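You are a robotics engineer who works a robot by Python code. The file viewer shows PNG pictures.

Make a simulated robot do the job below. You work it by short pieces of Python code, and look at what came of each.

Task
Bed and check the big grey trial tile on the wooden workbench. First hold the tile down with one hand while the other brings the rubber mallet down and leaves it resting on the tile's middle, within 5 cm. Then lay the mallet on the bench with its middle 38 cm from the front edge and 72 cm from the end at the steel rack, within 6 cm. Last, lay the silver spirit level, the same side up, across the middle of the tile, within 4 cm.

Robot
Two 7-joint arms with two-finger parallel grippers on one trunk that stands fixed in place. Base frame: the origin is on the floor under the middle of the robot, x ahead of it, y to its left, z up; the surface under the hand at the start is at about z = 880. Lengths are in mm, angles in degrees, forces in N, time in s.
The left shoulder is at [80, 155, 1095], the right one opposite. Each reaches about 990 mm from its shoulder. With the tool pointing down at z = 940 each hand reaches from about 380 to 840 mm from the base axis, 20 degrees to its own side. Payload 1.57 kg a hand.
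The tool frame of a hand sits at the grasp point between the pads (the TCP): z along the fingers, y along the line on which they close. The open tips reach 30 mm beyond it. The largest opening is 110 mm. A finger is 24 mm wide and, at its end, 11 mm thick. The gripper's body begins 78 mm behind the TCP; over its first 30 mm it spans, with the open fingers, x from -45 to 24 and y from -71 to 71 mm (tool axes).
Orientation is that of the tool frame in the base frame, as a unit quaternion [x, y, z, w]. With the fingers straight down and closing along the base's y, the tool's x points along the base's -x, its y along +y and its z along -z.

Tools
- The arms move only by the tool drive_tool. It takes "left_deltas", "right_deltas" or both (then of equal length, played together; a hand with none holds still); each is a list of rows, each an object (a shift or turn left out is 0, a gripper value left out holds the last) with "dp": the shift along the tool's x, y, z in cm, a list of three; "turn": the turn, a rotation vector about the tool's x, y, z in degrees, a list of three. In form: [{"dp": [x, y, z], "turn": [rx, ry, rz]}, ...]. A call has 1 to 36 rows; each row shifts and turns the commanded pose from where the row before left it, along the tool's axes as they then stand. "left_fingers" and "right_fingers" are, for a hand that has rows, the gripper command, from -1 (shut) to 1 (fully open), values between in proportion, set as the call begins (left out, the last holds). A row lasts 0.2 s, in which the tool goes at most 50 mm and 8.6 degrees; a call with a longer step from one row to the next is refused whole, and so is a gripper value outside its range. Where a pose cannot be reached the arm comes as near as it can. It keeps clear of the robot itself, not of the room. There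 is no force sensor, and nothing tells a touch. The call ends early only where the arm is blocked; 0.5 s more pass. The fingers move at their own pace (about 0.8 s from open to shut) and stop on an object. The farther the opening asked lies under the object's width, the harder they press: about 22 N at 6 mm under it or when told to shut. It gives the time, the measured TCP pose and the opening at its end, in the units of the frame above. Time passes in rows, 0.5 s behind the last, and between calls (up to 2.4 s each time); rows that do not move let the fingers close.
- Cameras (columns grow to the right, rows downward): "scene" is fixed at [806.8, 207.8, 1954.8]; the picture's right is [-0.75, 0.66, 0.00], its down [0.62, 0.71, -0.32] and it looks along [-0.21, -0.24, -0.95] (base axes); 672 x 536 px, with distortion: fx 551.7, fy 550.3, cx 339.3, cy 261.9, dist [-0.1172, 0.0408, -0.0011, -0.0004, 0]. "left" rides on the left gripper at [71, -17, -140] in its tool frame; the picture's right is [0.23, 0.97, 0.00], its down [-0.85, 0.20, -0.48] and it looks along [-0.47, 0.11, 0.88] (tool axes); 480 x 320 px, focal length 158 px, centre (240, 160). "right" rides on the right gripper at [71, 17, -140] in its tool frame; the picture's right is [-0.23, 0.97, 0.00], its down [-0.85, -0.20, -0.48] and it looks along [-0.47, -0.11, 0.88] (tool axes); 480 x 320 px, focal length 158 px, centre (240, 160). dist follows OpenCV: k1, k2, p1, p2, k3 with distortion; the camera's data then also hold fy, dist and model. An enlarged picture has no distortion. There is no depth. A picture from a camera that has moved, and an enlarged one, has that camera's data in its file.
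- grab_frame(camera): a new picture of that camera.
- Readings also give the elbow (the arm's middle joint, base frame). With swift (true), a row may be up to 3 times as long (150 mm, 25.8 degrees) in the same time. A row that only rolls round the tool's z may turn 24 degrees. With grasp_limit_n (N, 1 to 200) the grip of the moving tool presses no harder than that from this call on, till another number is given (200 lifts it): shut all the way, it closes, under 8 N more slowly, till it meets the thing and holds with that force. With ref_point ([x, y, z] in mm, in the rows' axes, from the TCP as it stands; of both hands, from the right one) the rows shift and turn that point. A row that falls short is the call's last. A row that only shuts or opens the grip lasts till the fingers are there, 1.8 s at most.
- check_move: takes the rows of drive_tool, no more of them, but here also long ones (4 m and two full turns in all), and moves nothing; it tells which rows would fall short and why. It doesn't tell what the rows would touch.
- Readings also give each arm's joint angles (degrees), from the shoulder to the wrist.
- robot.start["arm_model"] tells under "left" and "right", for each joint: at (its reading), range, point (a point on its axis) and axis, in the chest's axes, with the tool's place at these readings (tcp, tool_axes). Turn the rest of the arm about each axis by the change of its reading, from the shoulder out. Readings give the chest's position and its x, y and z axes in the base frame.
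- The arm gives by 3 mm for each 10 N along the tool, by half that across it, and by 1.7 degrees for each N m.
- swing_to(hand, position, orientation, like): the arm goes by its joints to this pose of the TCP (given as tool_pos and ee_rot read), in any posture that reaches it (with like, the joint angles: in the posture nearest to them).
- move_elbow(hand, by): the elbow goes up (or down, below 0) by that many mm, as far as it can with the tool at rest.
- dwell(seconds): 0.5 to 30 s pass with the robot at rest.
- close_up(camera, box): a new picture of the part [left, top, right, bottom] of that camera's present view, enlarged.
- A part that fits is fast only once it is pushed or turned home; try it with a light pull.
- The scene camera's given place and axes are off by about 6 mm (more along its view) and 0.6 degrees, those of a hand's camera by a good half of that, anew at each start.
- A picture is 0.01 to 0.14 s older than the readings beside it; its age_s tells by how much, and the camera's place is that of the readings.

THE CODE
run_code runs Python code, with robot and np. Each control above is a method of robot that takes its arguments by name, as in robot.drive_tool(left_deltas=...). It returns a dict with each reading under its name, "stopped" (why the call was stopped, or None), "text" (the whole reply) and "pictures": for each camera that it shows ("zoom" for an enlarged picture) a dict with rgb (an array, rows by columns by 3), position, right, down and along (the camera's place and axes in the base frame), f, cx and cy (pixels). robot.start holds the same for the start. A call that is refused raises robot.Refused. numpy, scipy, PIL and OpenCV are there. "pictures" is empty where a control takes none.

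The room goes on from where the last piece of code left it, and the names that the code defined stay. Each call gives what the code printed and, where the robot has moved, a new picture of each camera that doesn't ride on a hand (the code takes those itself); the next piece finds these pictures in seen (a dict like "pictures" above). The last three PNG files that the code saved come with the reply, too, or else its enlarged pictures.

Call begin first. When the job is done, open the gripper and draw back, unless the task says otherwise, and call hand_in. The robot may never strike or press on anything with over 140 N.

Request:
begin()

```text
The code runs in /workdir/runs/start0.
time_s: 0.0
left_tool_pos: [592.0, 313.8, 1158.8]
left_ee_rot: [0.0, 1.0, 0.0, -0.001]
left_gripper_width: 110.0
left_joint angles: [11.1, 19.9, -1.1, 80.5, -8.8, 77.7, -10.4]
left_elbow: [245.3, 245.4, 1440.3]
right_tool_pos: [617.2, -202.7, 1176.9]
right_ee_rot: [0.0, 1.0, 0.0, -0.001]
right_gripper_width: 110.1
right_joint angles: [-5.3, 22.3, -6.9, 77.4, -6.7, 80.3, 0.1]
right_elbow: [264.9, -196.1, 1440.1]
chest position: [83.2, 0.6, 1094.8]
chest axes: [[1.0, 0.0, -0.0033], [0.0, 1.0, -0.0003], [0.0033, 0.0003, 1.0]]
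at 0 s; pictures: scene
```

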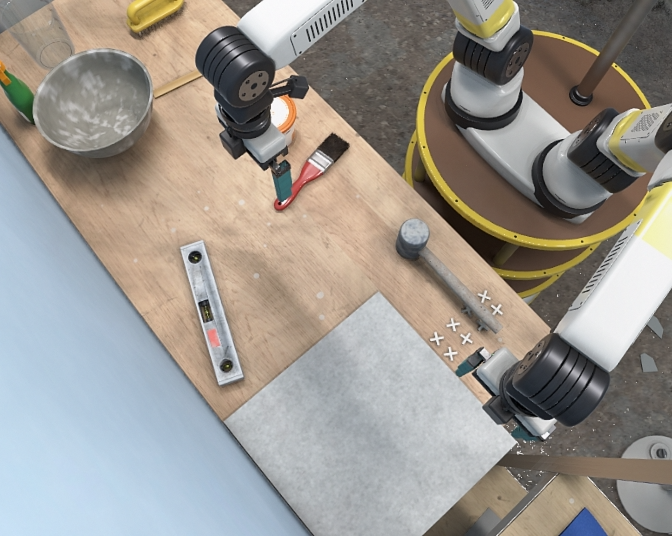

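```python
from PIL import Image
import cv2, json
print({k:v for k,v in robot.start.items() if k not in ('pictures',)})
for k,p in robot.start['pictures'].items():
    print(k,{a:b for a,b in p.items() if a!='rgb'})
def save(p,name,s=1):
    im=Image.fromarray(p['rgb'] if isinstance(p,dict) else p)
    if s!=1: im=im.resize((int(im.width*s),int(im.height*s)),Image.LANCZOS)
    im.save(name)
L0=robot.grab_frame(camera='left')['pictures']['left']
R0=robot.grab_frame(camera='right')['pictures']['right']
S0=robot.grab_frame(camera='scene')['pictures']['scene']
save(L0,'l.png',2);save(R0,'r.png',2);save(S0,'s.png',2)
print({a:b for a,b in L0.items() if a!='rgb'})
```

```text
{'stopped': None, 'text': 'time_s: 0.0\nleft_tool_pos: [592.0, 313.8, 1158.8]\nleft_ee_rot: [0.0, 1.0, 0.0, -0.001]\nleft_gripper_width: 110.0\nleft_joint angles: [11.1, 19.9, -1.1, 80.5, -8.8, 77.7, -10.4]\nleft_elbow: [245.3, 245.4, 1440.3]\nright_tool_pos: [617.2, -202.7, 1176.9]\nright_ee_rot: [0.0, 1.0, 0.0, -0.001]\nright_gripper_width: 110.1\nright_joint angles: [-5.3, 22.3, -6.9, 77.4, -6.7, 80.3, 0.1]\nright_elbow: [264.9, -196.1, 1440.1]\nchest position: [83.2, 0.6, 1094.8]\nchest axes: [[1.0, 0.0, -0.0033], [0.0, 1.0, -0.0003], [0.0033, 0.0003, 1.0]]', 'time_s': 0.0, 'left_tool_pos': [592.0, 313.8, 1158.8], 'left_ee_rot': [0.0, 1.0, 0.0, -0.001], 'left_gripper_width': 110.0, 'left_joint angles': [11.1, 19.9, -1.1, 80.5, -8.8, 77.7, -10.4], 'left_elbow': [245.3, 245.4, 1440.3], 'right_tool_pos': [617.2, -202.7, 1176.9], 'right_ee_rot': [0.0, 1.0, 0.0, -0.001], 'right_gripper_width': 110.1, 'right_joint angles': [-5.3, 22.3, -6.9, 77.4, -6.7, 80.3, 0.1], 'right_elbow': [264.9, -196.1, 1440.1], 'chest position': [83.2, 0.6, 1094.8], 'chest axes': [[1.0, 0.0, -0.0033], [0.0, 1.0, -0.0003], [0.0033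, 0.0003, 1.0]], 'arm_model': {'left': {'at': [11.1, 19.88, -1.12, 80.5, -8.76, 77.7, -10.43], 'range': [[-129.0, 129.0], [-84.0, 118.0], [-147.0, 147.0], [2.0, 147.0], [-164.0, 164.0], [-115.0, 115.0], [-172.0, 172.0]], 'point': [[-3.1, 130.9, -147.7], [-3.6, 154.7, 0.4], [35.3, 179.9, 108.6], [161.5, 244.3, 346.9], [275.3, 271.2, 361.0], [502.8, 313.1, 311.9], [503.2, 313.1, 241.9]], 'axis': [[-0.0033, 0.1591, 0.9873], [-0.1921, 0.9688, -0.1567], [-0.3306, -0.2142, -0.9191], [-0.2102, 0.9662, -0.1496], [-0.962, -0.1771, 0.2077], [-0.1812, 0.9834, -0.0007], [-0.0055, -0.0003, 1.0]], 'slides': [False, False, False, False, False, False, False], 'tcp': [504.1, 313.2, 68.9], 'tool_axes': [[-1.0, -0.0001, -0.0055], [-0.0001, 1.0, 0.0003], [0.0055, 0.0003, -1.0]]}, 'right': {'at': [-5.31, 22.27, -6.87, 77.37, -6.66, 80.26, 0.06], 'range': [[-129.0, 129.0], [-84.0, 118.0], [-147.0, 147.0], [2.0, 147.0], [-164.0, 164.0], [-115.0, 115.0], [-172.0, 172.0]], 'point': [[-3.1, -131.3, -147.7], [-3.6, -155.3, 0.3], [40.4, -168.6, 108.6], [178.9, -198.6, 346.9], [295.0, -202.9, 366.5], [528.3, -202.7, 327.8], [528.7, -202.7, 257.8]], 'axis': [[0.0033, 0.1596, -0.9872], [-0.0931, 0.9829, 0.1586], [0.3743, -0.113, 0.9204], [0.0179, 0.9932, 0.1147], [0.9865, 0.0011, -0.1635], [-0.001, 1.0, 0.0003], [0.0056, 0.0003, -1.0]], 'slides': [False, False, False, False, False, False, False], 'tcp': [529.6, -202.6, 84.8], 'tool_axes': [[-1.0, 0.0001, -0.0056], [0.0001, 1.0, 0.0003], [0.0056, 0.0003, -1.0]]}}}
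scene {'position': array([ 806.8,  207.8, 1954.8]), 'right': array([-0.7537,  0.6572,  0.    ]), 'down': array([ 0.6222,  0.7135, -0.322 ]), 'along': array([-0.2117, -0.2427, -0.9467]), 'f': 551.7, 'cx': 339.3, 'cy': 261.9, 'fy': 550.3, 'dist': array([-0.1172,  0.0408, -0.0011, -0.0004,  0.    ]), 'model': 'radial', 'age_s': 0.03}
right {'position': array([ 545.2, -184.9, 1315.5]), 'right': array([ 0.2267,  0.9739, -0.0017]), 'down': array([ 0.8556, -0.1983,  0.4781]), 'along': array([ 0.4653, -0.1098, -0.8783]), 'f': 157.6, 'cx': 240.0, 'cy': 160.0, 'age_s': 0.047}
left {'position': array([ 520.9,  294.6, 1299.4]), 'right': array([-2.277e-01,  9.737e-01,  9.000e-04]), 'down': array([0.8559, 0.1998, 0.4769]), 'along': array([ 0.4642,  0.1094, -0.8789]), 'f': 157.6, 'cx': 240.0, 'cy': 160.0, 'age_s': 0.052}
{'position': array([ 520.9,  294.6, 1299.4]), 'right': array([-2.277e-01,  9.737e-01,  9.000e-04]), 'down': array([0.8559, 0.1998, 0.4769]), 'along': array([ 0.4642,  0.1094, -0.8789]), 'f': 157.6, 'cx': 240.0, 'cy': 160.0, 'age_s': 0.052}
at 0 s; pictures: l.png, r.png, s.png
```

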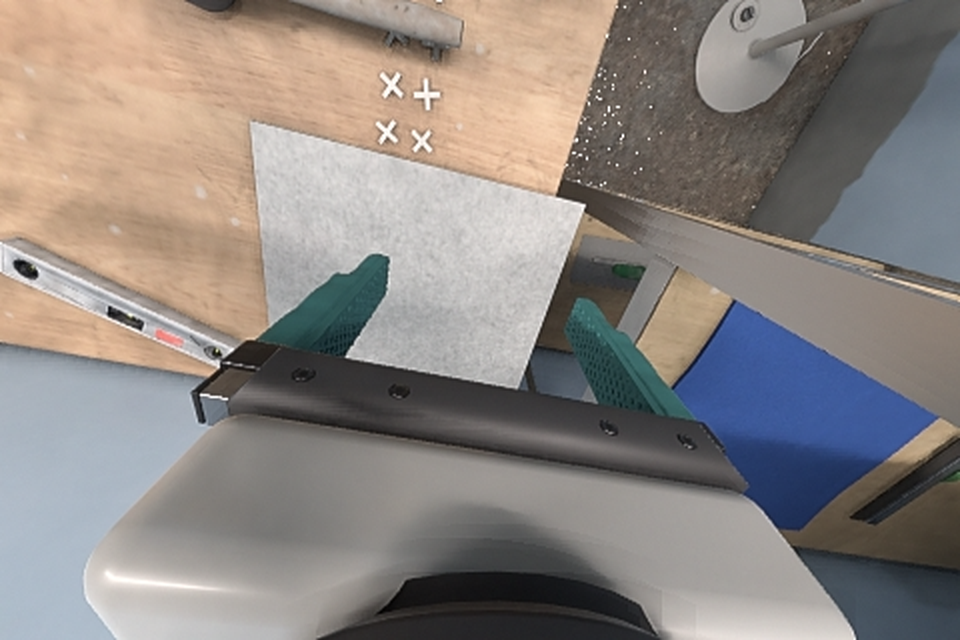

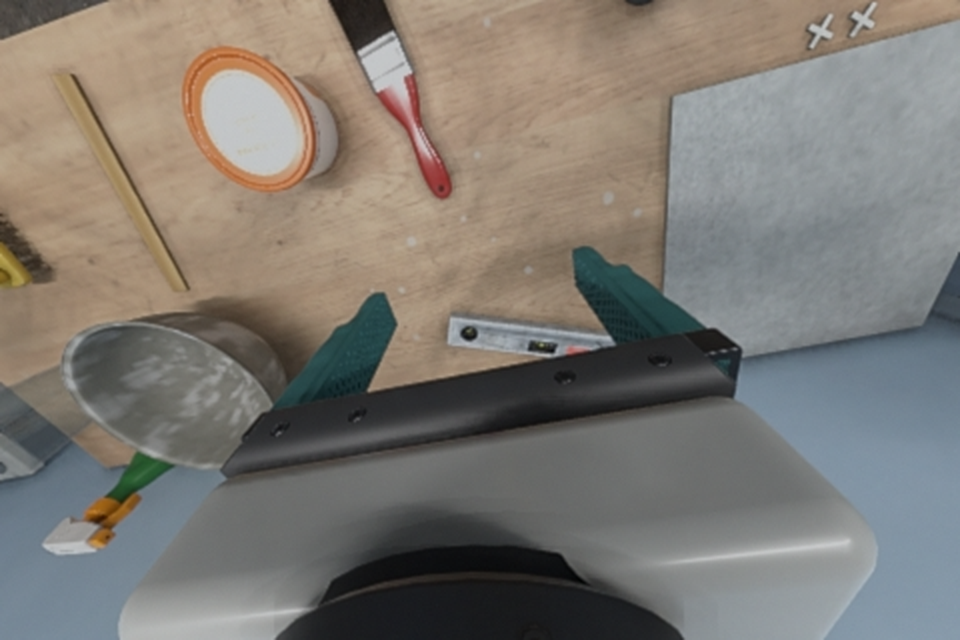

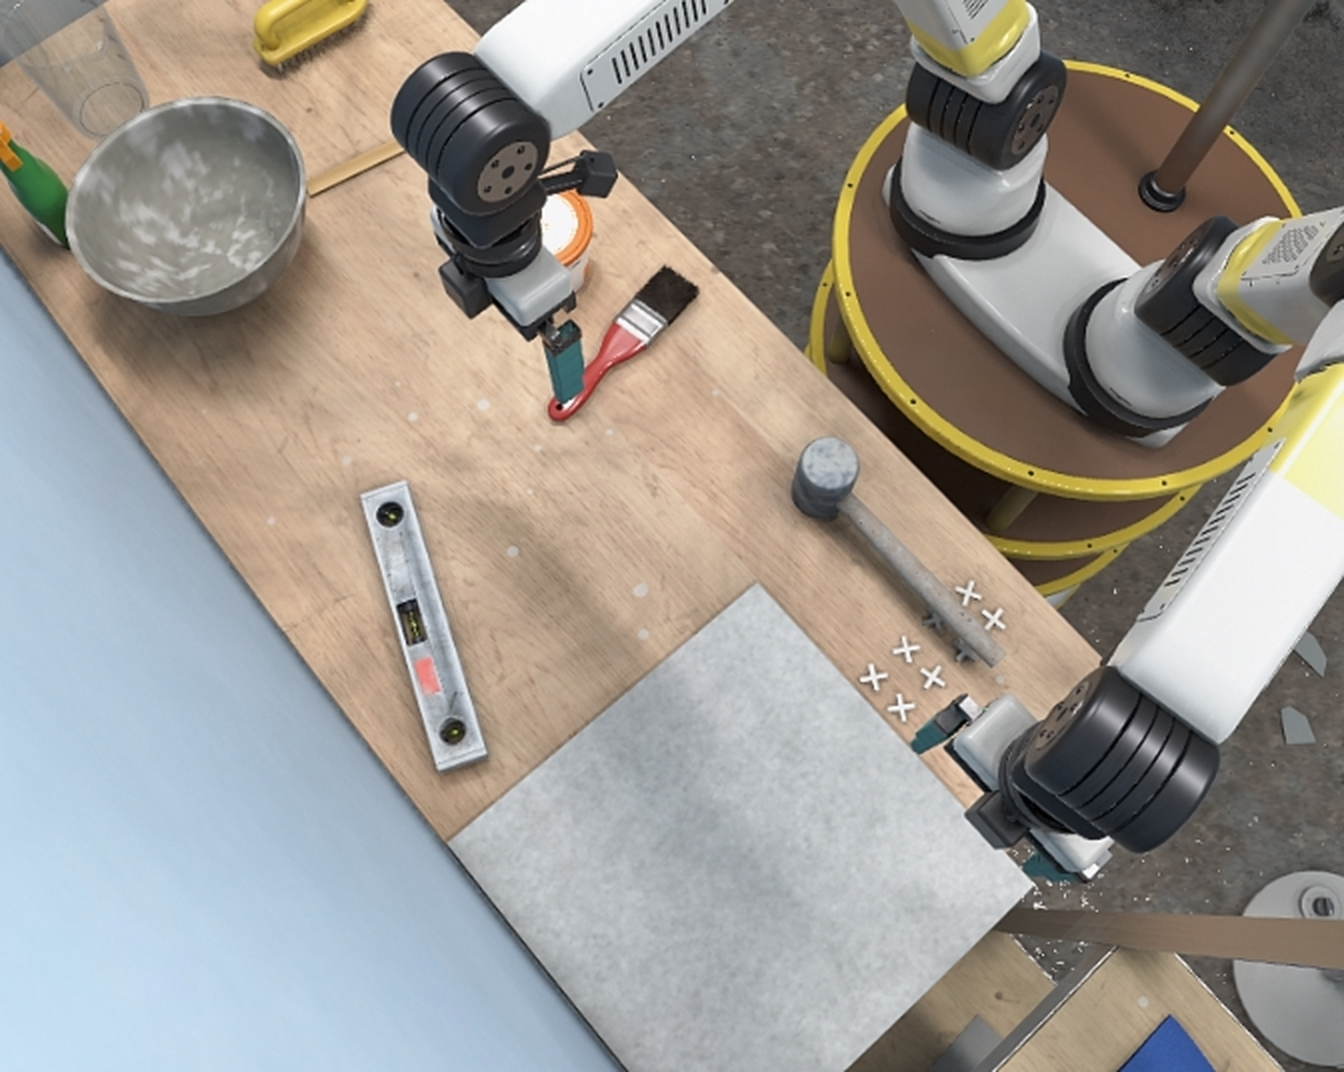

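```python
from scipy.spatial.transform import Rotation as Rot
def ray(p,u,v):
    fy=p.get('fy',p['f'])
    if 'dist' in p and p['dist'] is not None:
        K=np.array([[p['f'],0,p['cx']],[0,fy,p['cy']],[0,0,1.]])
        xy=cv2.undistortPointsIter(np.array([[[u,v]]],float),K,np.array(p['dist'],float),None,None,(3,50,1e-9))[0,0]
    else: xy=[(u-p['cx'])/p['f'],(v-p['cy'])/fy]
    d=xy[0]*np.array(p['right'])+xy[1]*np.array(p['down'])+np.array(p['along'])
    return np.array(p['position'],float),d/np.linalg.norm(d)
def bp(p,u,v,z):
    o,d=ray(p,u,v); return o+d*(z-o[2])/d[2]
def proj(p,X):
    X=np.array(X,float)-p['position']
    c=np.array([X@p['right'],X@p['down'],X@p['along']])
    x,y=c[0]/c[2],c[1]/c[2]
    if 'dist' in p and p['dist'] is not None:
        k1,k2,p1,p2,k3=p['dist'];r2=x*x+y*y
        f=1+k1*r2+k2*r2*r2+k3*r2**3
        x,y=x*f+2*p1*x*y+p2*(r2+2*x*x),y*f+p1*(r2+2*y*y)+2*p2*x*y
    return np.array([p['cx']+p['f']*x,p['cy']+p.get('fy',p['f'])*y])
def tri(obs):
    A=np.zeros((3,3));b=np.zeros(3);rs=[]
    for p,u,v in obs:
        o,d=ray(p,u,v);M=np.eye(3)-np.outer(d,d);A+=M;b+=M@o;rs.append((o,M))
    X=np.linalg.solve(A,b)
    return X,[round(float(np.linalg.norm(M@(X-o))),1) for o,M in rs]
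np.set_printoptions(precision=1,suppress=True)
Z1=robot.close_up(camera='scene',box=[380,205,520,345])['pictures']['zoom']
Z2=robot.close_up(camera='scene',box=[140,230,300,390])['pictures']['zoom']
print({a:b for a,b in Z1.items() if a!='rgb'},Z1['rgb'].shape)
save(Z1,'z1.png');save(Z2,'z2.png')
for n,(u,v) in dict(tile1=(379,291.5),tile2=(223.5,421),tile3=(518,442),front1=(551,330),front2=(220,0),back=(0,125)).items():
    print(n,bp(S0,u,v,880))
print(tri([(S0,379,291.5),(L0,125.3,61),(R0,335.5,48)]))
print(tri([(S0,518,442),(L0,292.5,102.5)]))
```

```text
{'position': array([ 806.8,  207.8, 1954.8]), 'right': array([-0.8,  0.7,  0. ]), 'down': array([ 0.6,  0.7, -0.3]), 'along': array([-0.2, -0.2, -0.9]), 'f': 2081.5, 'cx': -87.3, 'cy': 217.8, 'age_s': 0.03} (538, 672, 3)
tile1 [547.6  32.8 880. ]
tile2 [942.7  29.1 880. ]
tile3 [548.9 427.3 880. ]
front1 [340.9 321.7 880. ]
front2 [ 331.7 -798.4  880. ]
back [ 946.5 -853.3  880. ]
(array([548.3,  35.5, 881.7]), [2.4, 5.7, 5.1])
(array([551.5, 427.5, 899.2]), [4.4, 4.4])
at 0 s; pictures: z1.png, z2.png
```

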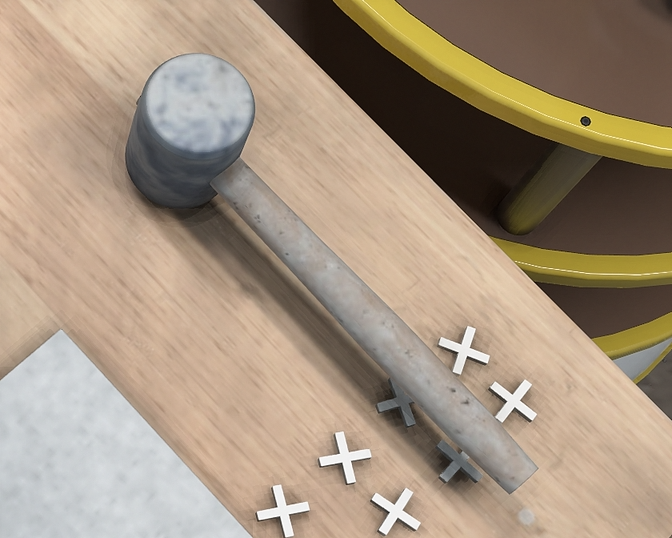

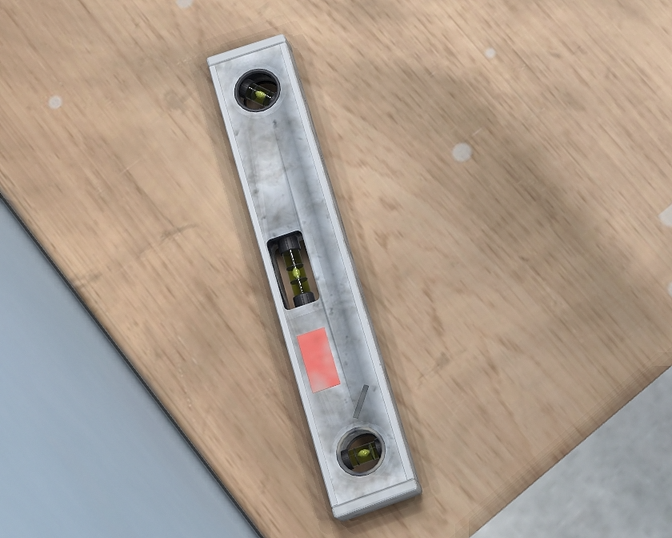

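```python
np.set_printoptions(precision=2,suppress=True)
def ortho(p,z,xr,yr,s=1.0,grid=100):
    # image: up = +x, left = +y
    xs=np.arange(xr[1],xr[0],-1/s); ys=np.arange(yr[1],yr[0],-1/s)
    Y,X=np.meshgrid(ys,xs)
    P=np.stack([X,Y,np.full_like(X,z)],-1)-p['position']
    c=np.stack([P@p['right'],P@p['down'],P@p['along']],-1)
    x=c[...,0]/c[...,2];y=c[...,1]/c[...,2]
    if 'dist' in p and p['dist'] is not None:
        k1,k2,p1,p2,k3=p['dist'];r2=x*x+y*y
        f=1+k1*r2+k2*r2*r2+k3*r2**3
        x,y=x*f+2*p1*x*y+p2*(r2+2*x*x),y*f+p1*(r2+2*y*y)+2*p2*x*y
    u=p['cx']+p['f']*x;v=p['cy']+p.get('fy',p['f'])*y
    u[c[...,2]<=0]=-10
    im=cv2.remap(p['rgb'],u.astype(np.float32),v.astype(np.float32),cv2.INTER_CUBIC)
    im=np.ascontiguousarray(im)
    ov=im.copy()
    for gx in range(int(np.ceil(xr[0]/grid))*grid,int(xr[1]),grid):
        r=int(round((xr[1]-gx)*s));cv2.line(ov,(0,r),(im.shape[1],r),(0,255,255),1);cv2.putText(im,str(gx),(2,r-2),0,0.4,(255,0,0),1);cv2.putText(ov,str(gx),(2,r-2),0,0.4,(255,0,0),1)
    for gy in range(int(np.ceil(yr[0]/grid))*grid,int(yr[1]),grid):
        cc=int(round((yr[1]-gy)*s));cv2.line(ov,(cc,0),(cc,im.shape[0]),(0,255,255),1);cv2.putText(im,str(gy),(cc+2,12),0,0.4,(255,0,0),1);cv2.putText(ov,str(gy),(cc+2,12),0,0.4,(255,0,0),1)
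    return cv2.addWeighted(im,0.6,ov,0.4,0)
save(ortho(S0,880,(200,1050),(-1100,700),0.8),'o1.png')
save(ortho(L0,880,(200,1050),(-400,900),0.8),'o2.png')
save(ortho(R0,880,(200,1050),(-1400,500),0.7),'o3.png')
```

```text
at 0 s; pictures: o1.png, o2.png, o3.png
```

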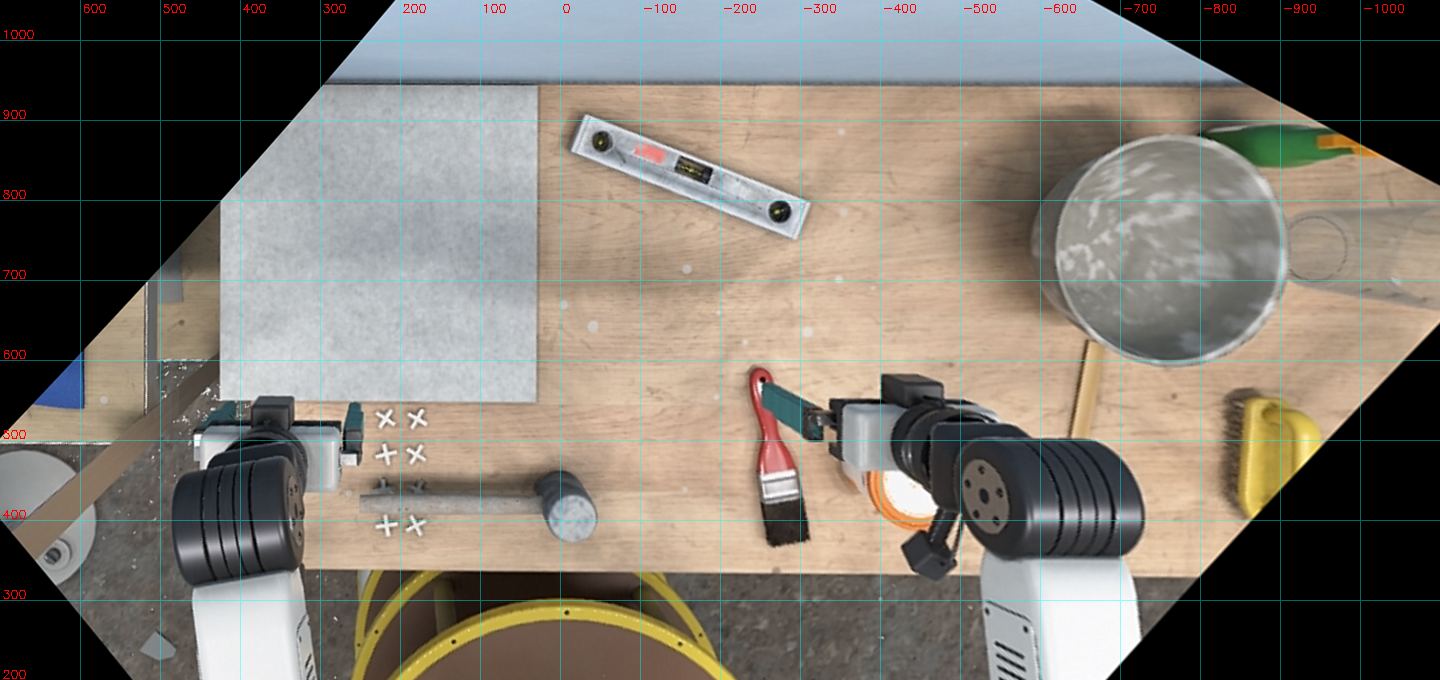

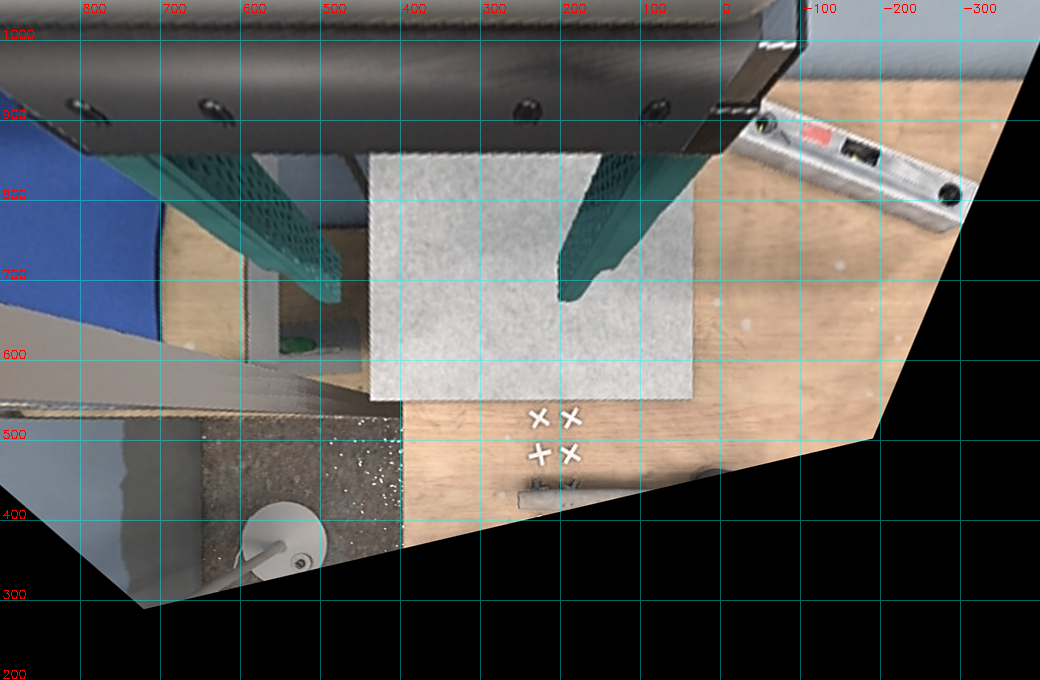

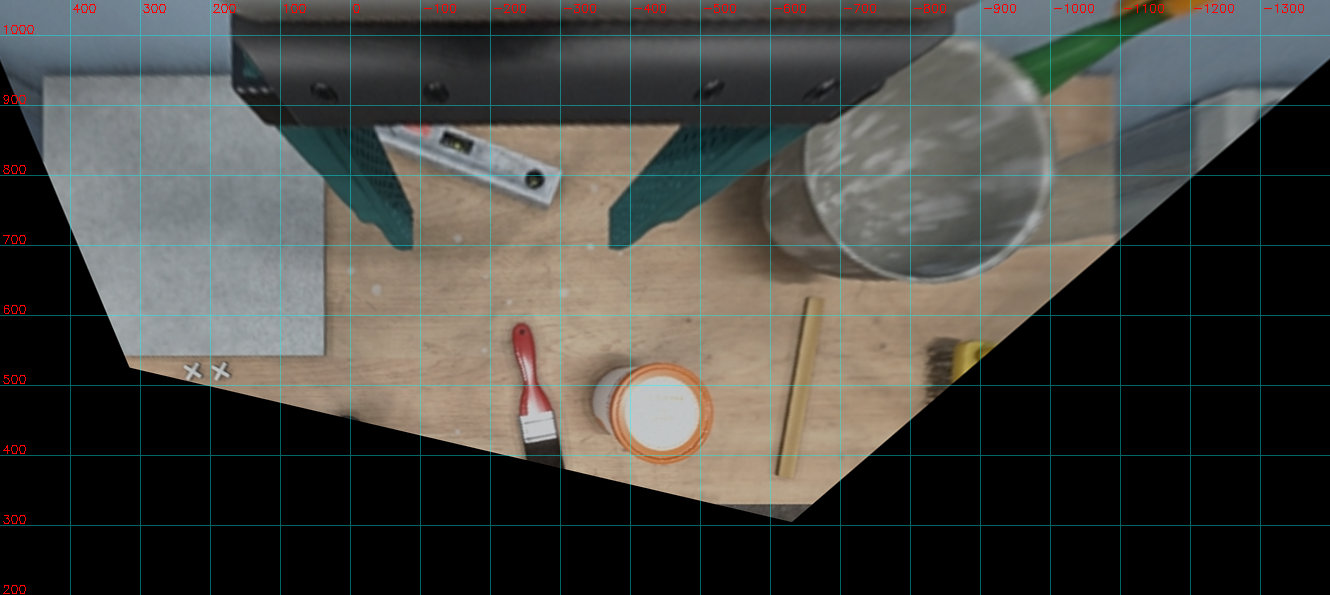

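```python
state={'last':robot.start}
def pose(h,r=None):
    r=r or state['last']
    return np.array(r[h+'_tool_pos'],float),Rot.from_quat(r[h+'_ee_rot'])
RD=Rot.from_quat([0,1,0,0])
def ori(yaw=0,lean=0,leandir=0):
    # yaw about base z from the default; then lean so that the fingers point toward azimuth leandir
    R=Rot.from_euler('z',yaw,degrees=True)*RD
    a=np.radians(leandir);ax=np.array([np.sin(a),-np.cos(a),0])
    return Rot.from_rotvec(ax*np.radians(lean))*R
def mkrows(p0,R0_,wps,mm=35,deg=7,ease=True):
    rows=[];p,R=np.array(p0,float),R0_
    for (p1,R1) in wps:
        p1=np.array(p1,float);R1=R if R1 is None else R1
        rv=(R.inv()*R1).as_rotvec();d=np.linalg.norm(p1-p);a=np.degrees(np.linalg.norm(rv))
        n=max(1,int(np.ceil(max(d/mm,a/deg))))
        if ease and n>=3:
            w=np.array([0.35,0.7]+[1.0]*(n-2)+[0.7,0.35])
        else: w=np.ones(n)
        s=np.cumsum(w)/w.sum();pa,Ra=p.copy(),R
        for t in s:
            pn=pa+(p1-pa)*t;Rn=Ra*Rot.from_rotvec(rv*t)
            rows.append({'dp':[float(x) for x in R.inv().apply(pn-p)/10],'turn':[float(x) for x in np.degrees((R.inv()*Rn).as_rotvec())]})
            p,R=pn,Rn
    return rows,p,R
def show(r,hs=('left','right')):
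    for h in hs:
        p,R=pose(h,r);M=R.as_matrix()
        print(h,'pos',p,'x',M[:,0].round(3).tolist(),'z',M[:,2].round(3).tolist(),'w',r[h+'_gripper_width'],'q',r[h+'_joint angles'],'elb',r[h+'_elbow'])
    print('t',r['time_s'],'stopped',r['stopped'])
def chk(h,wps,**k):
    p,R=pose(h);rows,_,_=mkrows(p,R,wps,mm=k.get('mm',200),deg=k.get('deg',30),ease=False)
    return robot.check_move(**{h+'_deltas':rows})['text']
def go(h,wps,fingers=None,mm=35,deg=7,start=None,**k):
    p,R=start or pose(h)
    rows,pe,Re=mkrows(p,R,wps,mm,deg)
    for i in range(0,len(rows),36):
        a={h+'_deltas':rows[i:i+36]};a.update(k)
        if fingers is not None:a[h+'_fingers']=fingers
        r=robot.drive_tool(**a);state['last']=r
        if r['stopped']:break
    show(r,(h,));pm,Rm=pose(h)
    print('err',pm-pe,round(np.degrees((Re.inv()*Rm).magnitude()),2))
    return r
def grip(h,f,n=5,**k):
    r=robot.drive_tool(**{h+'_deltas':[{'dp':[0,0,0]}]*n,h+'_fingers':f},**k);state['last']=r;show(r,(h,));return r
def cam(c): return robot.grab_frame(camera=c)['pictures'][c]
def zoom(c,box): return robot.close_up(camera=c,box=[int(b) for b in box])['pictures']['zoom']
print(chk('right',[([470,-20,1130],ori(-90))]))
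print(chk('right',[([470,-20,1130],ori(-90)),([430,50,925],ori(-90))]))
```

```text
every row is in reach
every row is in reach
at 0 s; pictures: scene
```

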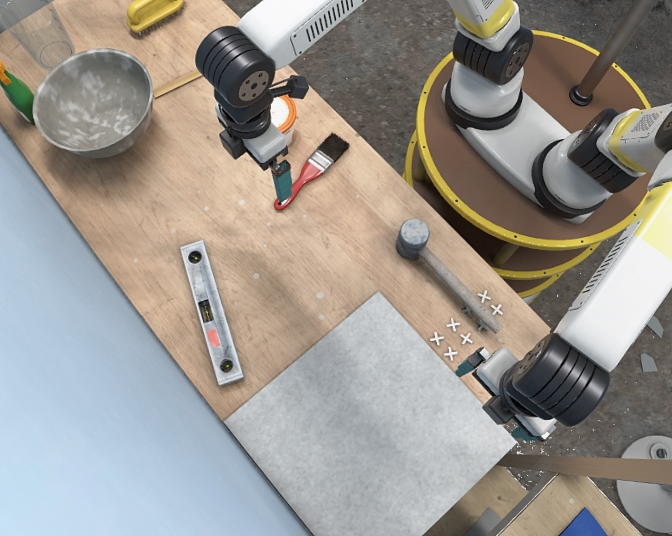

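```python
r=go('right',[([680,-230,1130],ori(-45))])
R1=cam('right');save(R1,'r1.png',2)
r=go('right',[([560,-60,1130],ori(-90))])
R2=cam('right');save(R2,'r2.png',2)
r=go('right',[([430,60,1100],ori(-90))])
R3=cam('right');save(R3,'r3.png',2)
```

```text
right pos [ 679.1 -229.9 1129. ] x [-0.707, 0.707, 0.004] z [-0.004, 0.002, -1.0] w 110.1 q [-5.9, 33.6, -15.5, 66.6, -0.5, 79.6, 38.3] elb [328.3, -188.3, 1400.2]
t 3.0 stopped None
err [-0.9  0.1 -1. ] 0.23
right pos [ 560.   -60.4 1130.3] x [0.006, 1.0, -0.003] z [-0.0, -0.003, -1.0] w 110.1 q [-33.4, 19.4, -22.1, 94.5, -2.1, 69.2, 103.4] elb [224.7, -133.0, 1460.6]
t 5.2 stopped None
err [ 0.  -0.4  0.3] 0.36
right pos [ 427.9   58.5 1100.2] x [-0.006, 1.0, -0.003] z [0.0, -0.003, -1.0] w 110.1 q [-50.0, 12.0, -15.8, 112.7, -5.2, 60.8, 126.9] elb [167.5, -133.8, 1477.9]
t 7.3 stopped None
err [-2.1 -1.5  0.2] 0.36
at 7 s; pictures: scene, r1.png, r2.png, r3.png
```

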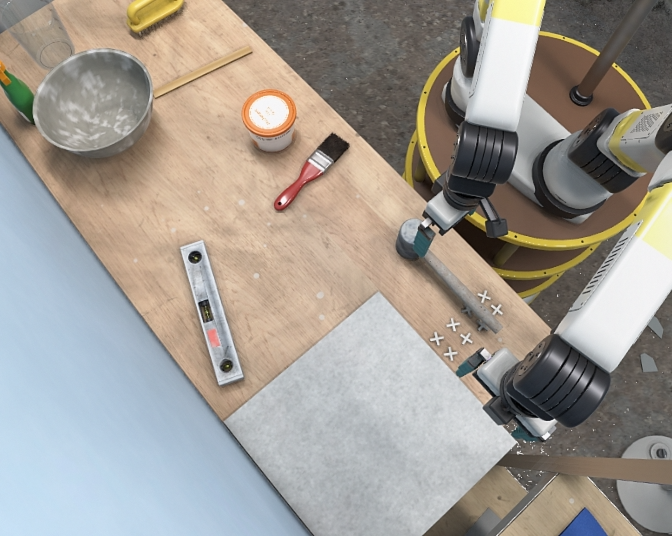

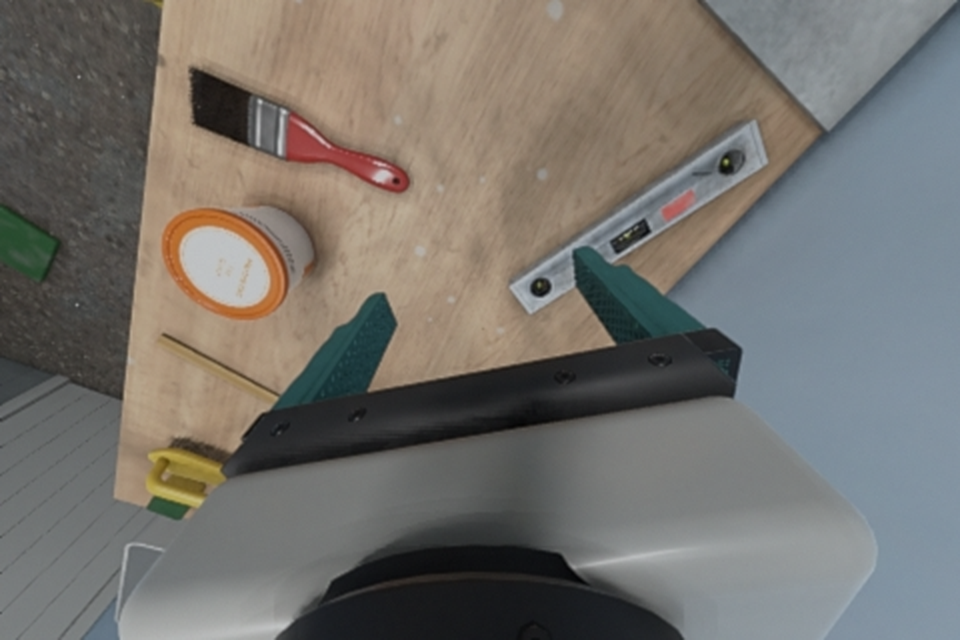

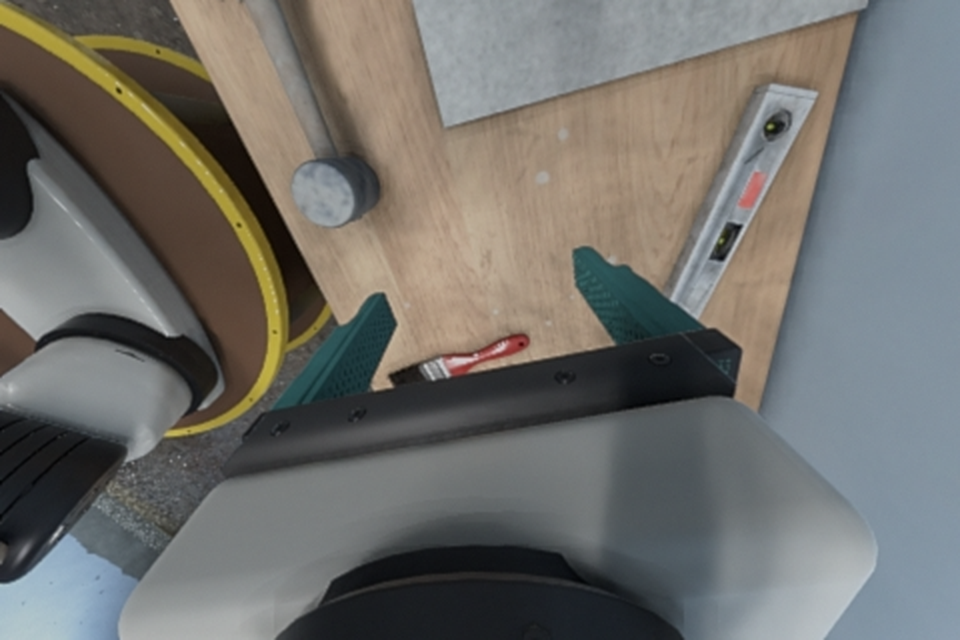

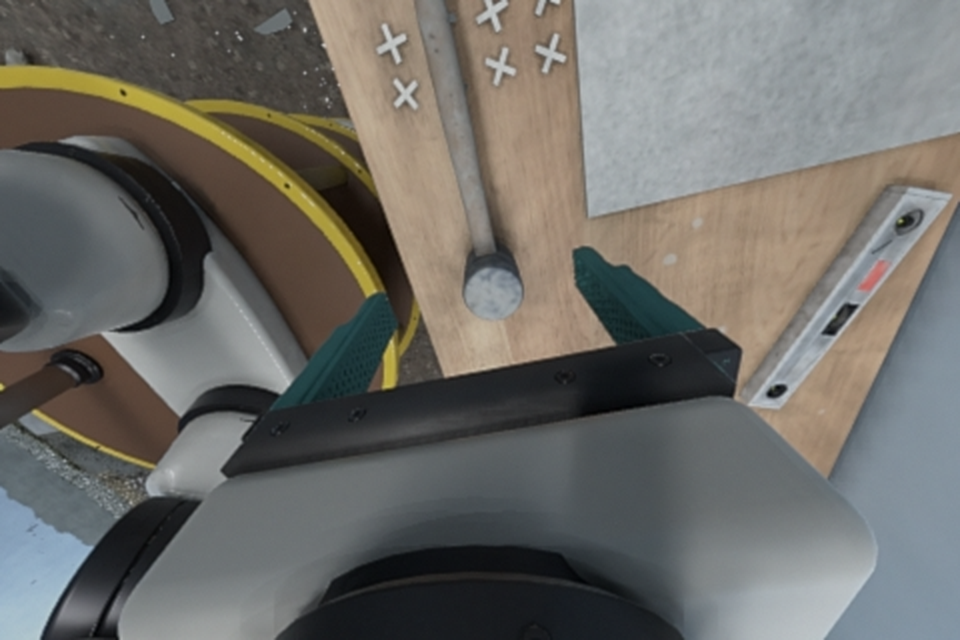

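```python
def T2(*obs): return tri([(p,u/2-0.25,v/2-0.25) for p,u,v in obs])
print('spotA',T2((R0,608,198),(R1,555,8),(R2,542.5,178),(R3,670,260)),T2((R0,608,198),(R1,555,8),(R2,542.5,178),(R3,670,260),(S0,641,590.5),(L0,200,192)))
print('tile corner',T2((R0,671,96),(R2,446,127),(R3,588,217)),T2((R0,671,96),(R2,446,127),(R3,588,217),(S0,758,583),(L0,250.5,122)))
print('head top',T2((R2,323,193),(R3,493,291)),T2((R2,323,193),(R3,493,291),(S0,829,464)))
print('level vial L',T2((R1,732,162),(R2,777,126),(R3,908,221)),T2((R1,732,162),(R2,777,126),(R3,908,221),(S0,453,731)))
print('level vial R',T2((R0,469,333),(R1,541,287),(R3,777,390)),T2((R0,469,333),(R1,541,287),(R3,777,390),(S0,390,514)))
print('level red',T2((R1,678,206),(R2,753,190),(R3,875,276),(S0,427,676)))
print('brush hole',T2((R0,441,188),(R1,396,181),(R2,521,342),(S0,559,409)))
save(ortho(R3,880,(300,700),(-150,300),2,50),'o1.png')
save(ortho(R2,880,(300,700),(-150,300),2,50),'o2.png')
```

```text
spotA (array([638.69, -33.84, 873.49]), [1.1, 0.6, 0.8, 1.4]) (array([640.13, -35.29, 876.07]), [2.3, 2.1, 3.3, 2.6, 5.3, 5.8])
tile corner (array([544.65,  39.47, 876.51]), [2.3, 0.7, 1.9]) (array([546.96,  37.17, 880.57]), [4.4, 3.3, 3.6, 5.0, 6.4])
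head top (array([428.77,  11.61, 961.25]), [1.1, 1.1]) (array([429.94,   7.78, 958.83]), [4.2, 3.5, 7.0])
level vial L (array([873.85, -37.54, 894.03]), [0.5, 0.6, 1.1]) (array([871.68, -39.92, 897.37]), [1.0, 2.5, 4.1, 7.3])
level vial R (array([ 788.32, -259.59,  892.36]), [1.4, 0.7, 2.1]) (array([ 786.93, -260.68,  895.11]), [1.5, 1.7, 3.9, 5.9])
level red (array([858.69, -99.56, 897.04]), [1.1, 3.5, 3.4, 6.9])
brush hole (array([ 576.26, -246.01,  879.99]), [1.2, 1.6, 2.3, 4.4])
at 7 s; pictures: o1.png, o2.png
```

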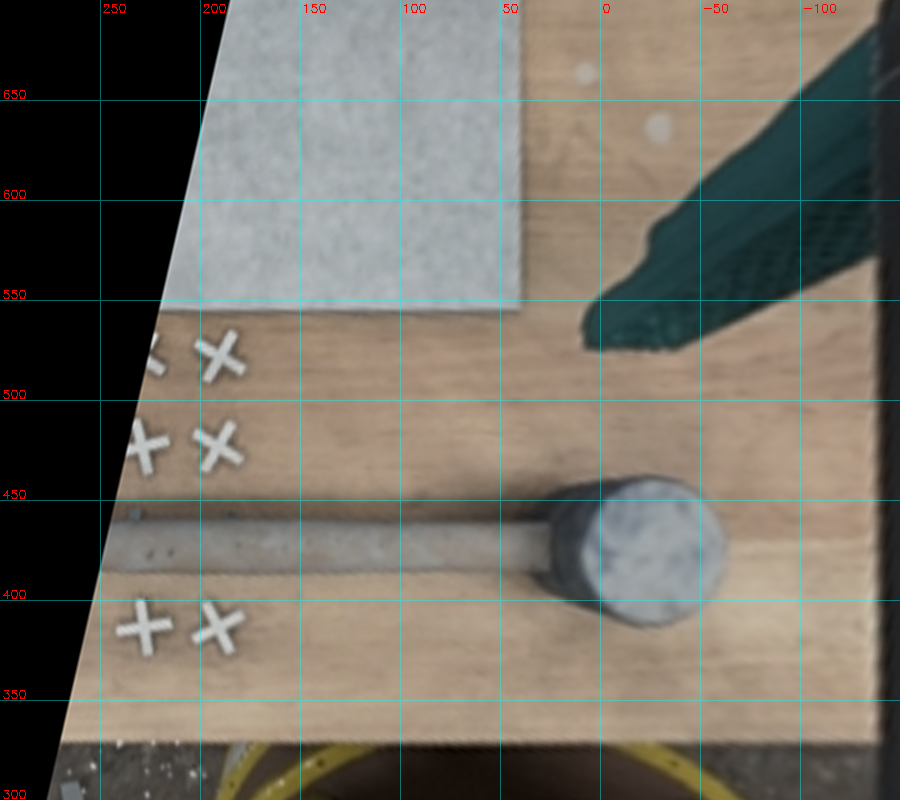

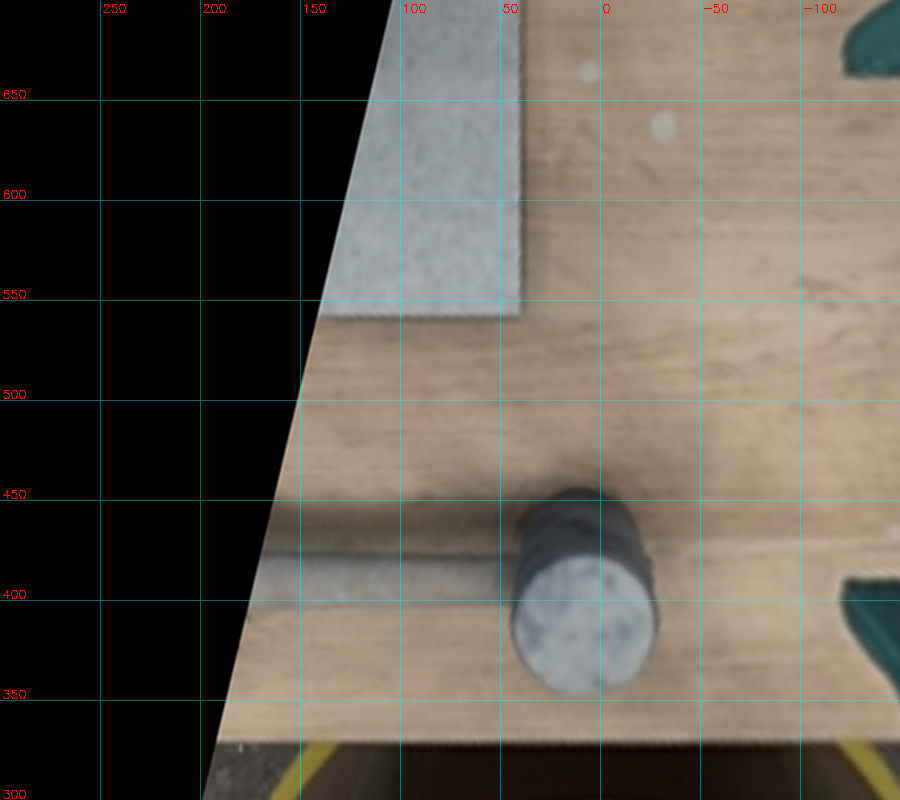

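```python
r=go('left',[([450,320,1110],ori(0))])
L1=cam('left');save(L1,'l1.png',2)
S1=cam('scene')
r=go('left',[([620,330,1040],ori(0))])
L2=cam('left');save(L2,'l2.png',2)
save(ortho(L1,873,(250,750),(-150,600),1.6,50),'o1.png')
```

```text
left pos [ 450.7  318.8 1109. ] x [-1.0, 0.0, 0.002] z [-0.002, -0.002, -1.0] w 110.0 q [14.5, 2.4, -3.6, 112.2, -9.6, 62.9, -14.0] elb [132.9, 234.1, 1478.2]
t 9.7 stopped None
err [ 0.7 -1.2 -1. ] 0.16
left pos [ 620.7  330.  1041.8] x [-1.0, 0.0, 0.004] z [-0.004, 0.0, -1.0] w 110.0 q [12.8, 28.8, -2.6, 85.4, -8.5, 63.6, -11.5] elb [295.4, 256.3, 1409.6]
t 11.8 stopped None
err [0.7 0.  1.8] 0.23
at 12 s; pictures: scene, l1.png, l2.png, o1.png
```

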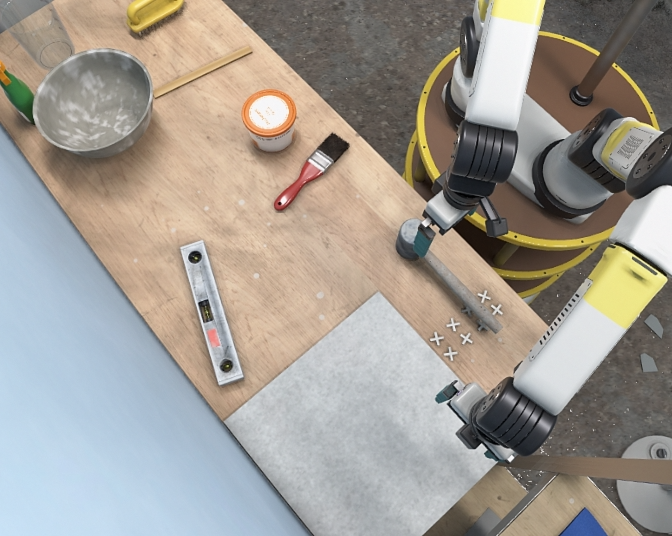

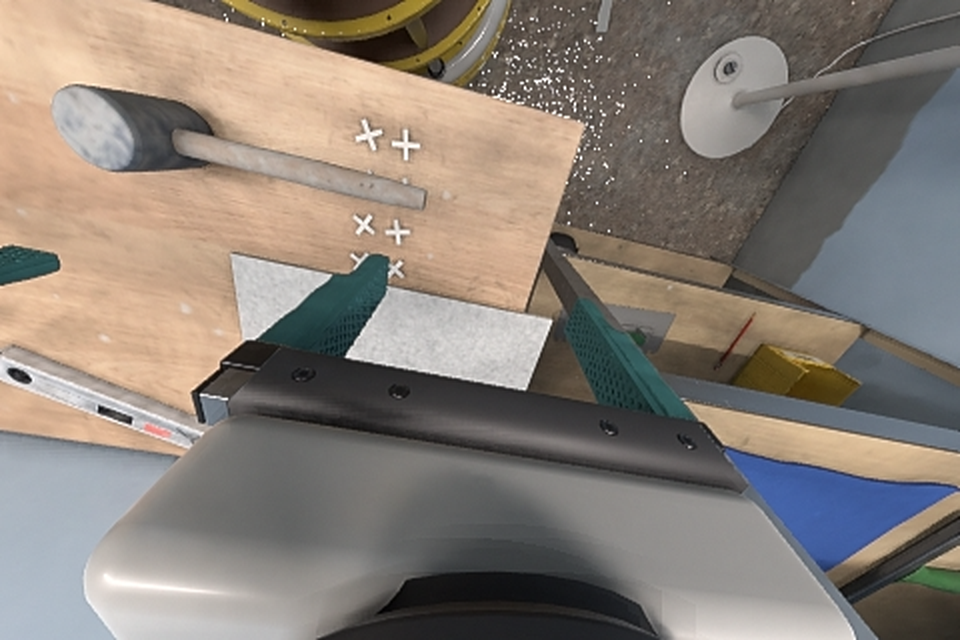

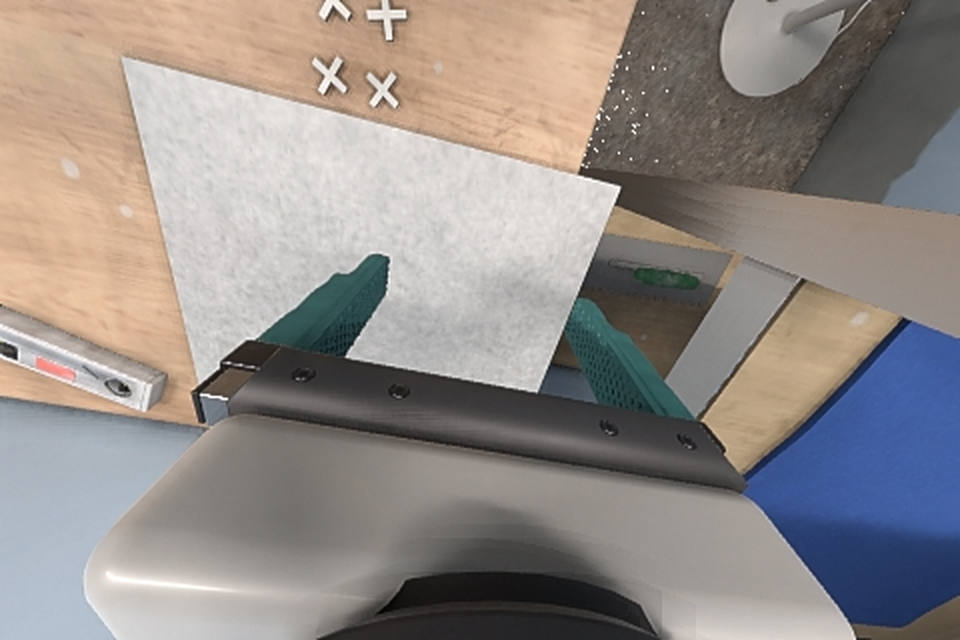

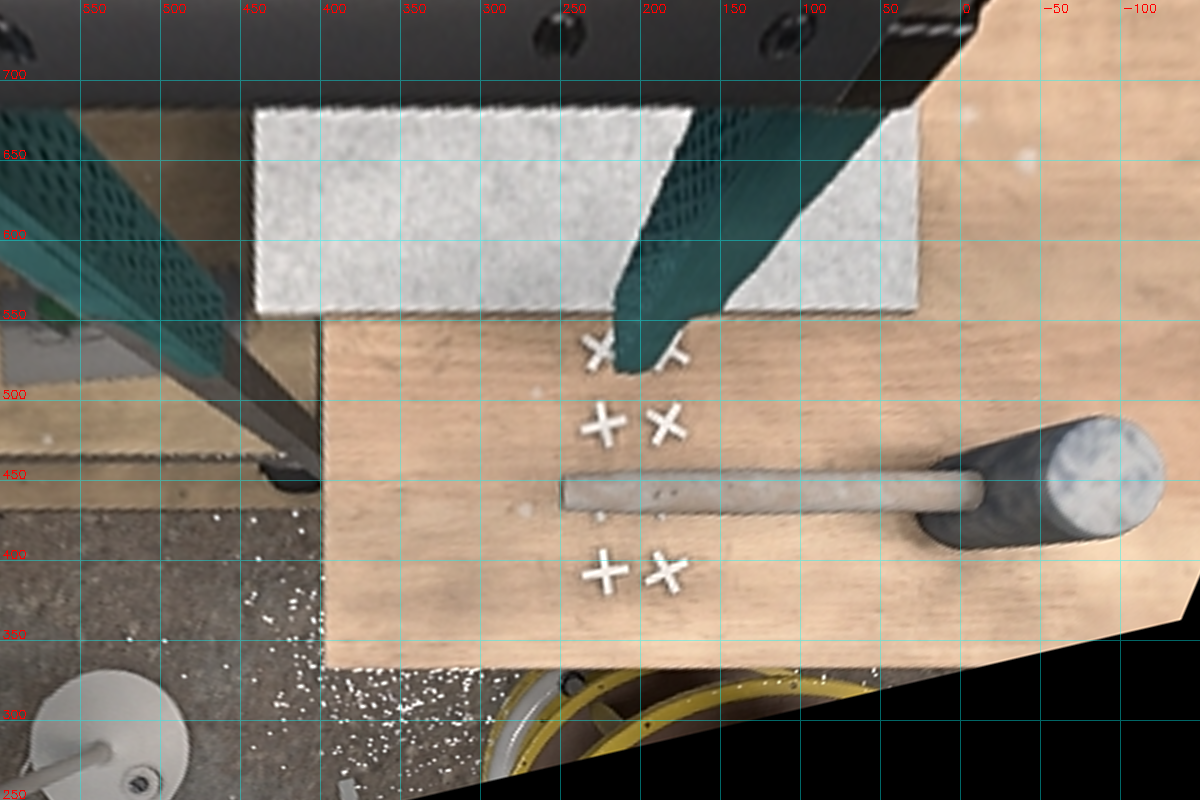

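```python
from scipy.optimize import least_squares
views=dict(S0=(S0,'s'),L0=(L0,'l'),L1=(L1,'l'),L2=(L2,'l'),R0=(R0,'r'),R1=(R1,'r'),R2=(R2,'r'),R3=(R3,'r'))
pts={
'tFR':dict(S0=(758,583),L0=(250.5,122),L1=(230.5,253),L2=(121.5,57),R0=(671,96),R2=(446,127),R3=(588,217)),
'tFL':dict(L0=(585,205),L1=(551,319),L2=(620.5,186),S0=(1036,884)),
'tBR':dict(S0=(447,842),R1=(829,130),R2=(866,8)),
'spA':dict(R0=(608,198),R1=(555,8),R2=(542.5,178),R3=(670,260),S0=(641,590.5),L0=(200,192),L1=(186,309),L2=(70,168)),
'spB':dict(S0=(643,634),R0=(636,212),R2=(563,134),R3=(698,223),L0=(235,222),L1=(218,334),L2=(126,211)),
'spC':dict(S0=(513,551.5),R0=(528.5,270),R1=(543,174),L0=(115,230)),
'spD':dict(S0=(483,405),R0=(411.5,242),R1=(420,252)),
'c1':dict(S0=(901,708),L0=(422,141),L2=(382,90),R0=(863,20)),
'c2':dict(S0=(873,677),L0=(386,132),L2=(329,76),R0=(821,31),R3=(550,53)),
'c3':dict(S0=(932,677),L0=(427,94),L1=(398,232),L2=(387,16),R3=(492,12)),
'c4':dict(S0=(906,649),L0=(392,85),L1=(363,224),R3=(500,66)),
'c5':dict(S0=(993,619),L1=(406,145),R3=(392,44)),
'c6':dict(S0=(968,592),L1=(369,135),R3=(405,93)),
'head':dict(S0=(829,464),R2=(323,193),R3=(493,291),L1=(91,128)),
'hend':dict(S0=(997,660),L0=(462,33),L1=(425,198)),
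'vL':dict(R1=(732,162),R2=(777,126),R3=(908,221),S0=(453,731),L0=(214,351),L2=(118,385)),
'vR':dict(R0=(469,333),R1=(541,287),R3=(777,390),S0=(390,514),L0=(26,268),L1=(19,375)),
'red':dict(R1=(678,206),R2=(753,190),R3=(875,276),S0=(427,676),L0=(168,338),L1=(157,430),L2=(56,368)),
'brush':dict(R0=(441,188),R1=(396,181),R2=(521,342),S0=(559,409)),
}
def corr(p,e):
    M=np.stack([p['right'],p['down'],p['along']],1);q=dict(p)
    q['position']=np.array(p['position'])+M@e[:3]
    M2=M@Rot.from_rotvec(np.radians(e[3:6])).as_matrix()
    q['right'],q['down'],q['along']=M2[:,0],M2[:,1],M2[:,2]
    return q
def BA():
    names=list(pts);vn=list(views)
    X0=np.array([tri([(views[v][0],u/2-.25,w/2-.25) for v,(u,w) in pts[n].items()])[0] for n in names])
    def unpack(x): return dict(s=x[0:6],l=x[6:12],r=x[12:18]),x[18:18+6*len(vn)].reshape(-1,6),x[18+6*len(vn):].reshape(-1,3)
    def res(x):
        E,V,X=unpack(x);out=[]
        cs={v:corr(views[v][0],E[views[v][1]]+V[i]) for i,v in enumerate(vn)}
        for n,P in zip(names,X):
            for v,(u,w) in pts[n].items(): out+=list((proj(cs[v],P)-[u/2-.25,w/2-.25])/0.5)
        out+=list(E['s']/[5,5,8,.5,.5,.5])+list(E['l']/[3,3,3,.3,.3,.3])+list(E['r']/[3,3,3,.3,.3,.3])
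        out+=list((V/[.7,.7,.7,.15,.15,.15]).ravel())
        return np.array(out)
    s=least_squares(res,np.r_[np.zeros(18+6*len(vn)),X0.ravel()],loss='soft_l1',f_scale=2)
    E,V,X=unpack(s.x);print('rms',np.sqrt(np.mean(s.fun**2)),E)
    return E,dict(zip(names,X))
E,PX=BA()
for n in PX:print(n,PX[n])
def C(p,k): return corr(p,E[k])
print('bench corner',bp(C(L1,'l'),584/2,123/2,PX['spA'][2]))
```

```text
rms 0.5431157538671064 {'s': array([  0.83,   1.09, -12.75,  -0.12,   0.2 ,  -0.25]), 'l': array([ 2.04, -3.94,  0.6 ,  0.11, -0.04,  0.12]), 'r': array([ 2.43,  1.86, -0.05, -0.01, -0.11,  0.1 ])}
tFR [547.08  38.37 880.99]
tFL [545.98 437.78 881.1 ]
tBR [944.41  37.71 883.37]
spA [640.85 -34.26 875.14]
spB [669.08   2.53 875.02]
spC [ 715.09 -151.79  875.89]
spD [ 636.38 -304.33  878.66]
c1 [524.07 228.26 879.41]
c2 [524.01 187.89 879.99]
c3 [478.82 227.18 876.59]
c4 [478.64 189.07 878.74]
c5 [388.59 226.29 877.4 ]
c6 [388.24 189.47 879.33]
head [430.25   8.68 964.25]
hend [428.87 257.55 914.3 ]
vL [873.48 -39.81 897.05]
vR [ 787.71 -259.61  896.85]
red [860.44 -99.53 897.48]
brush [ 578.02 -243.57  884.44]
bench corner [329.32 396.87 875.14]
at 12 s; pictures: none, as the robot has not moved
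```

```python
r=go('left',[([595,340,1000],ori(0))],fingers=-1)
r=go('left',[([595,340,930],ori(0))],mm=20)
L3=cam('left');save(L3,'l3.png',2)
def mal(hd,lean=25): # hd: azimuth of the handle from the head
    return ori(hd-180,lean,hd+180)
def hv(hd): return np.array([np.cos(np.radians(hd)),np.sin(np.radians(hd)),0])
print(mal(90).as_matrix())
TM=np.array([746,238,0.])
wp=[([430,100,1020],mal(90)),([430,65,925],mal(90)),([430,65,1020],mal(90)),([600,-20,1020],mal(90)),([620,20,1020],mal(165)),([650,80,1020],mal(235)),
 (TM+hv(235)*45+[0,0,1000],mal(235)),(TM+hv(235)*45+[0,0,930],mal(235)),(TM+hv(235)*-35+[0,0,970],mal(235)),(TM+hv(235)*-35+[0,0,930],mal(235))]
print(chk('right',wp))
```

```text
left pos [594.9 340.2 999.1] x [-1.0, 0.002, -0.006] z [0.006, -0.0, -1.0] w 0.0 q [14.8, 28.1, -3.2, 93.9, -8.7, 55.1, -12.9] elb [291.9, 262.7, 1411.0]
t 12.9 stopped None
err [-0.1  0.2 -0.9] 0.36
left pos [595.6 340.8 930.9] x [-1.0, 0.002, -0.006] z [0.006, -0.0, -1.0] w 0.0 q [15.7, 33.4, -3.7, 97.1, -9.1, 46.4, -12.7] elb [319.6, 270.5, 1385.1]
t 14.5 stopped None
err [0.6 0.8 0.9] 0.36
[[-0.    1.   -0.  ]
 [ 0.91  0.   -0.42]
 [-0.42 -0.   -0.91]]
every row is in reach
at 15 s; pictures: scene, l3.png
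```

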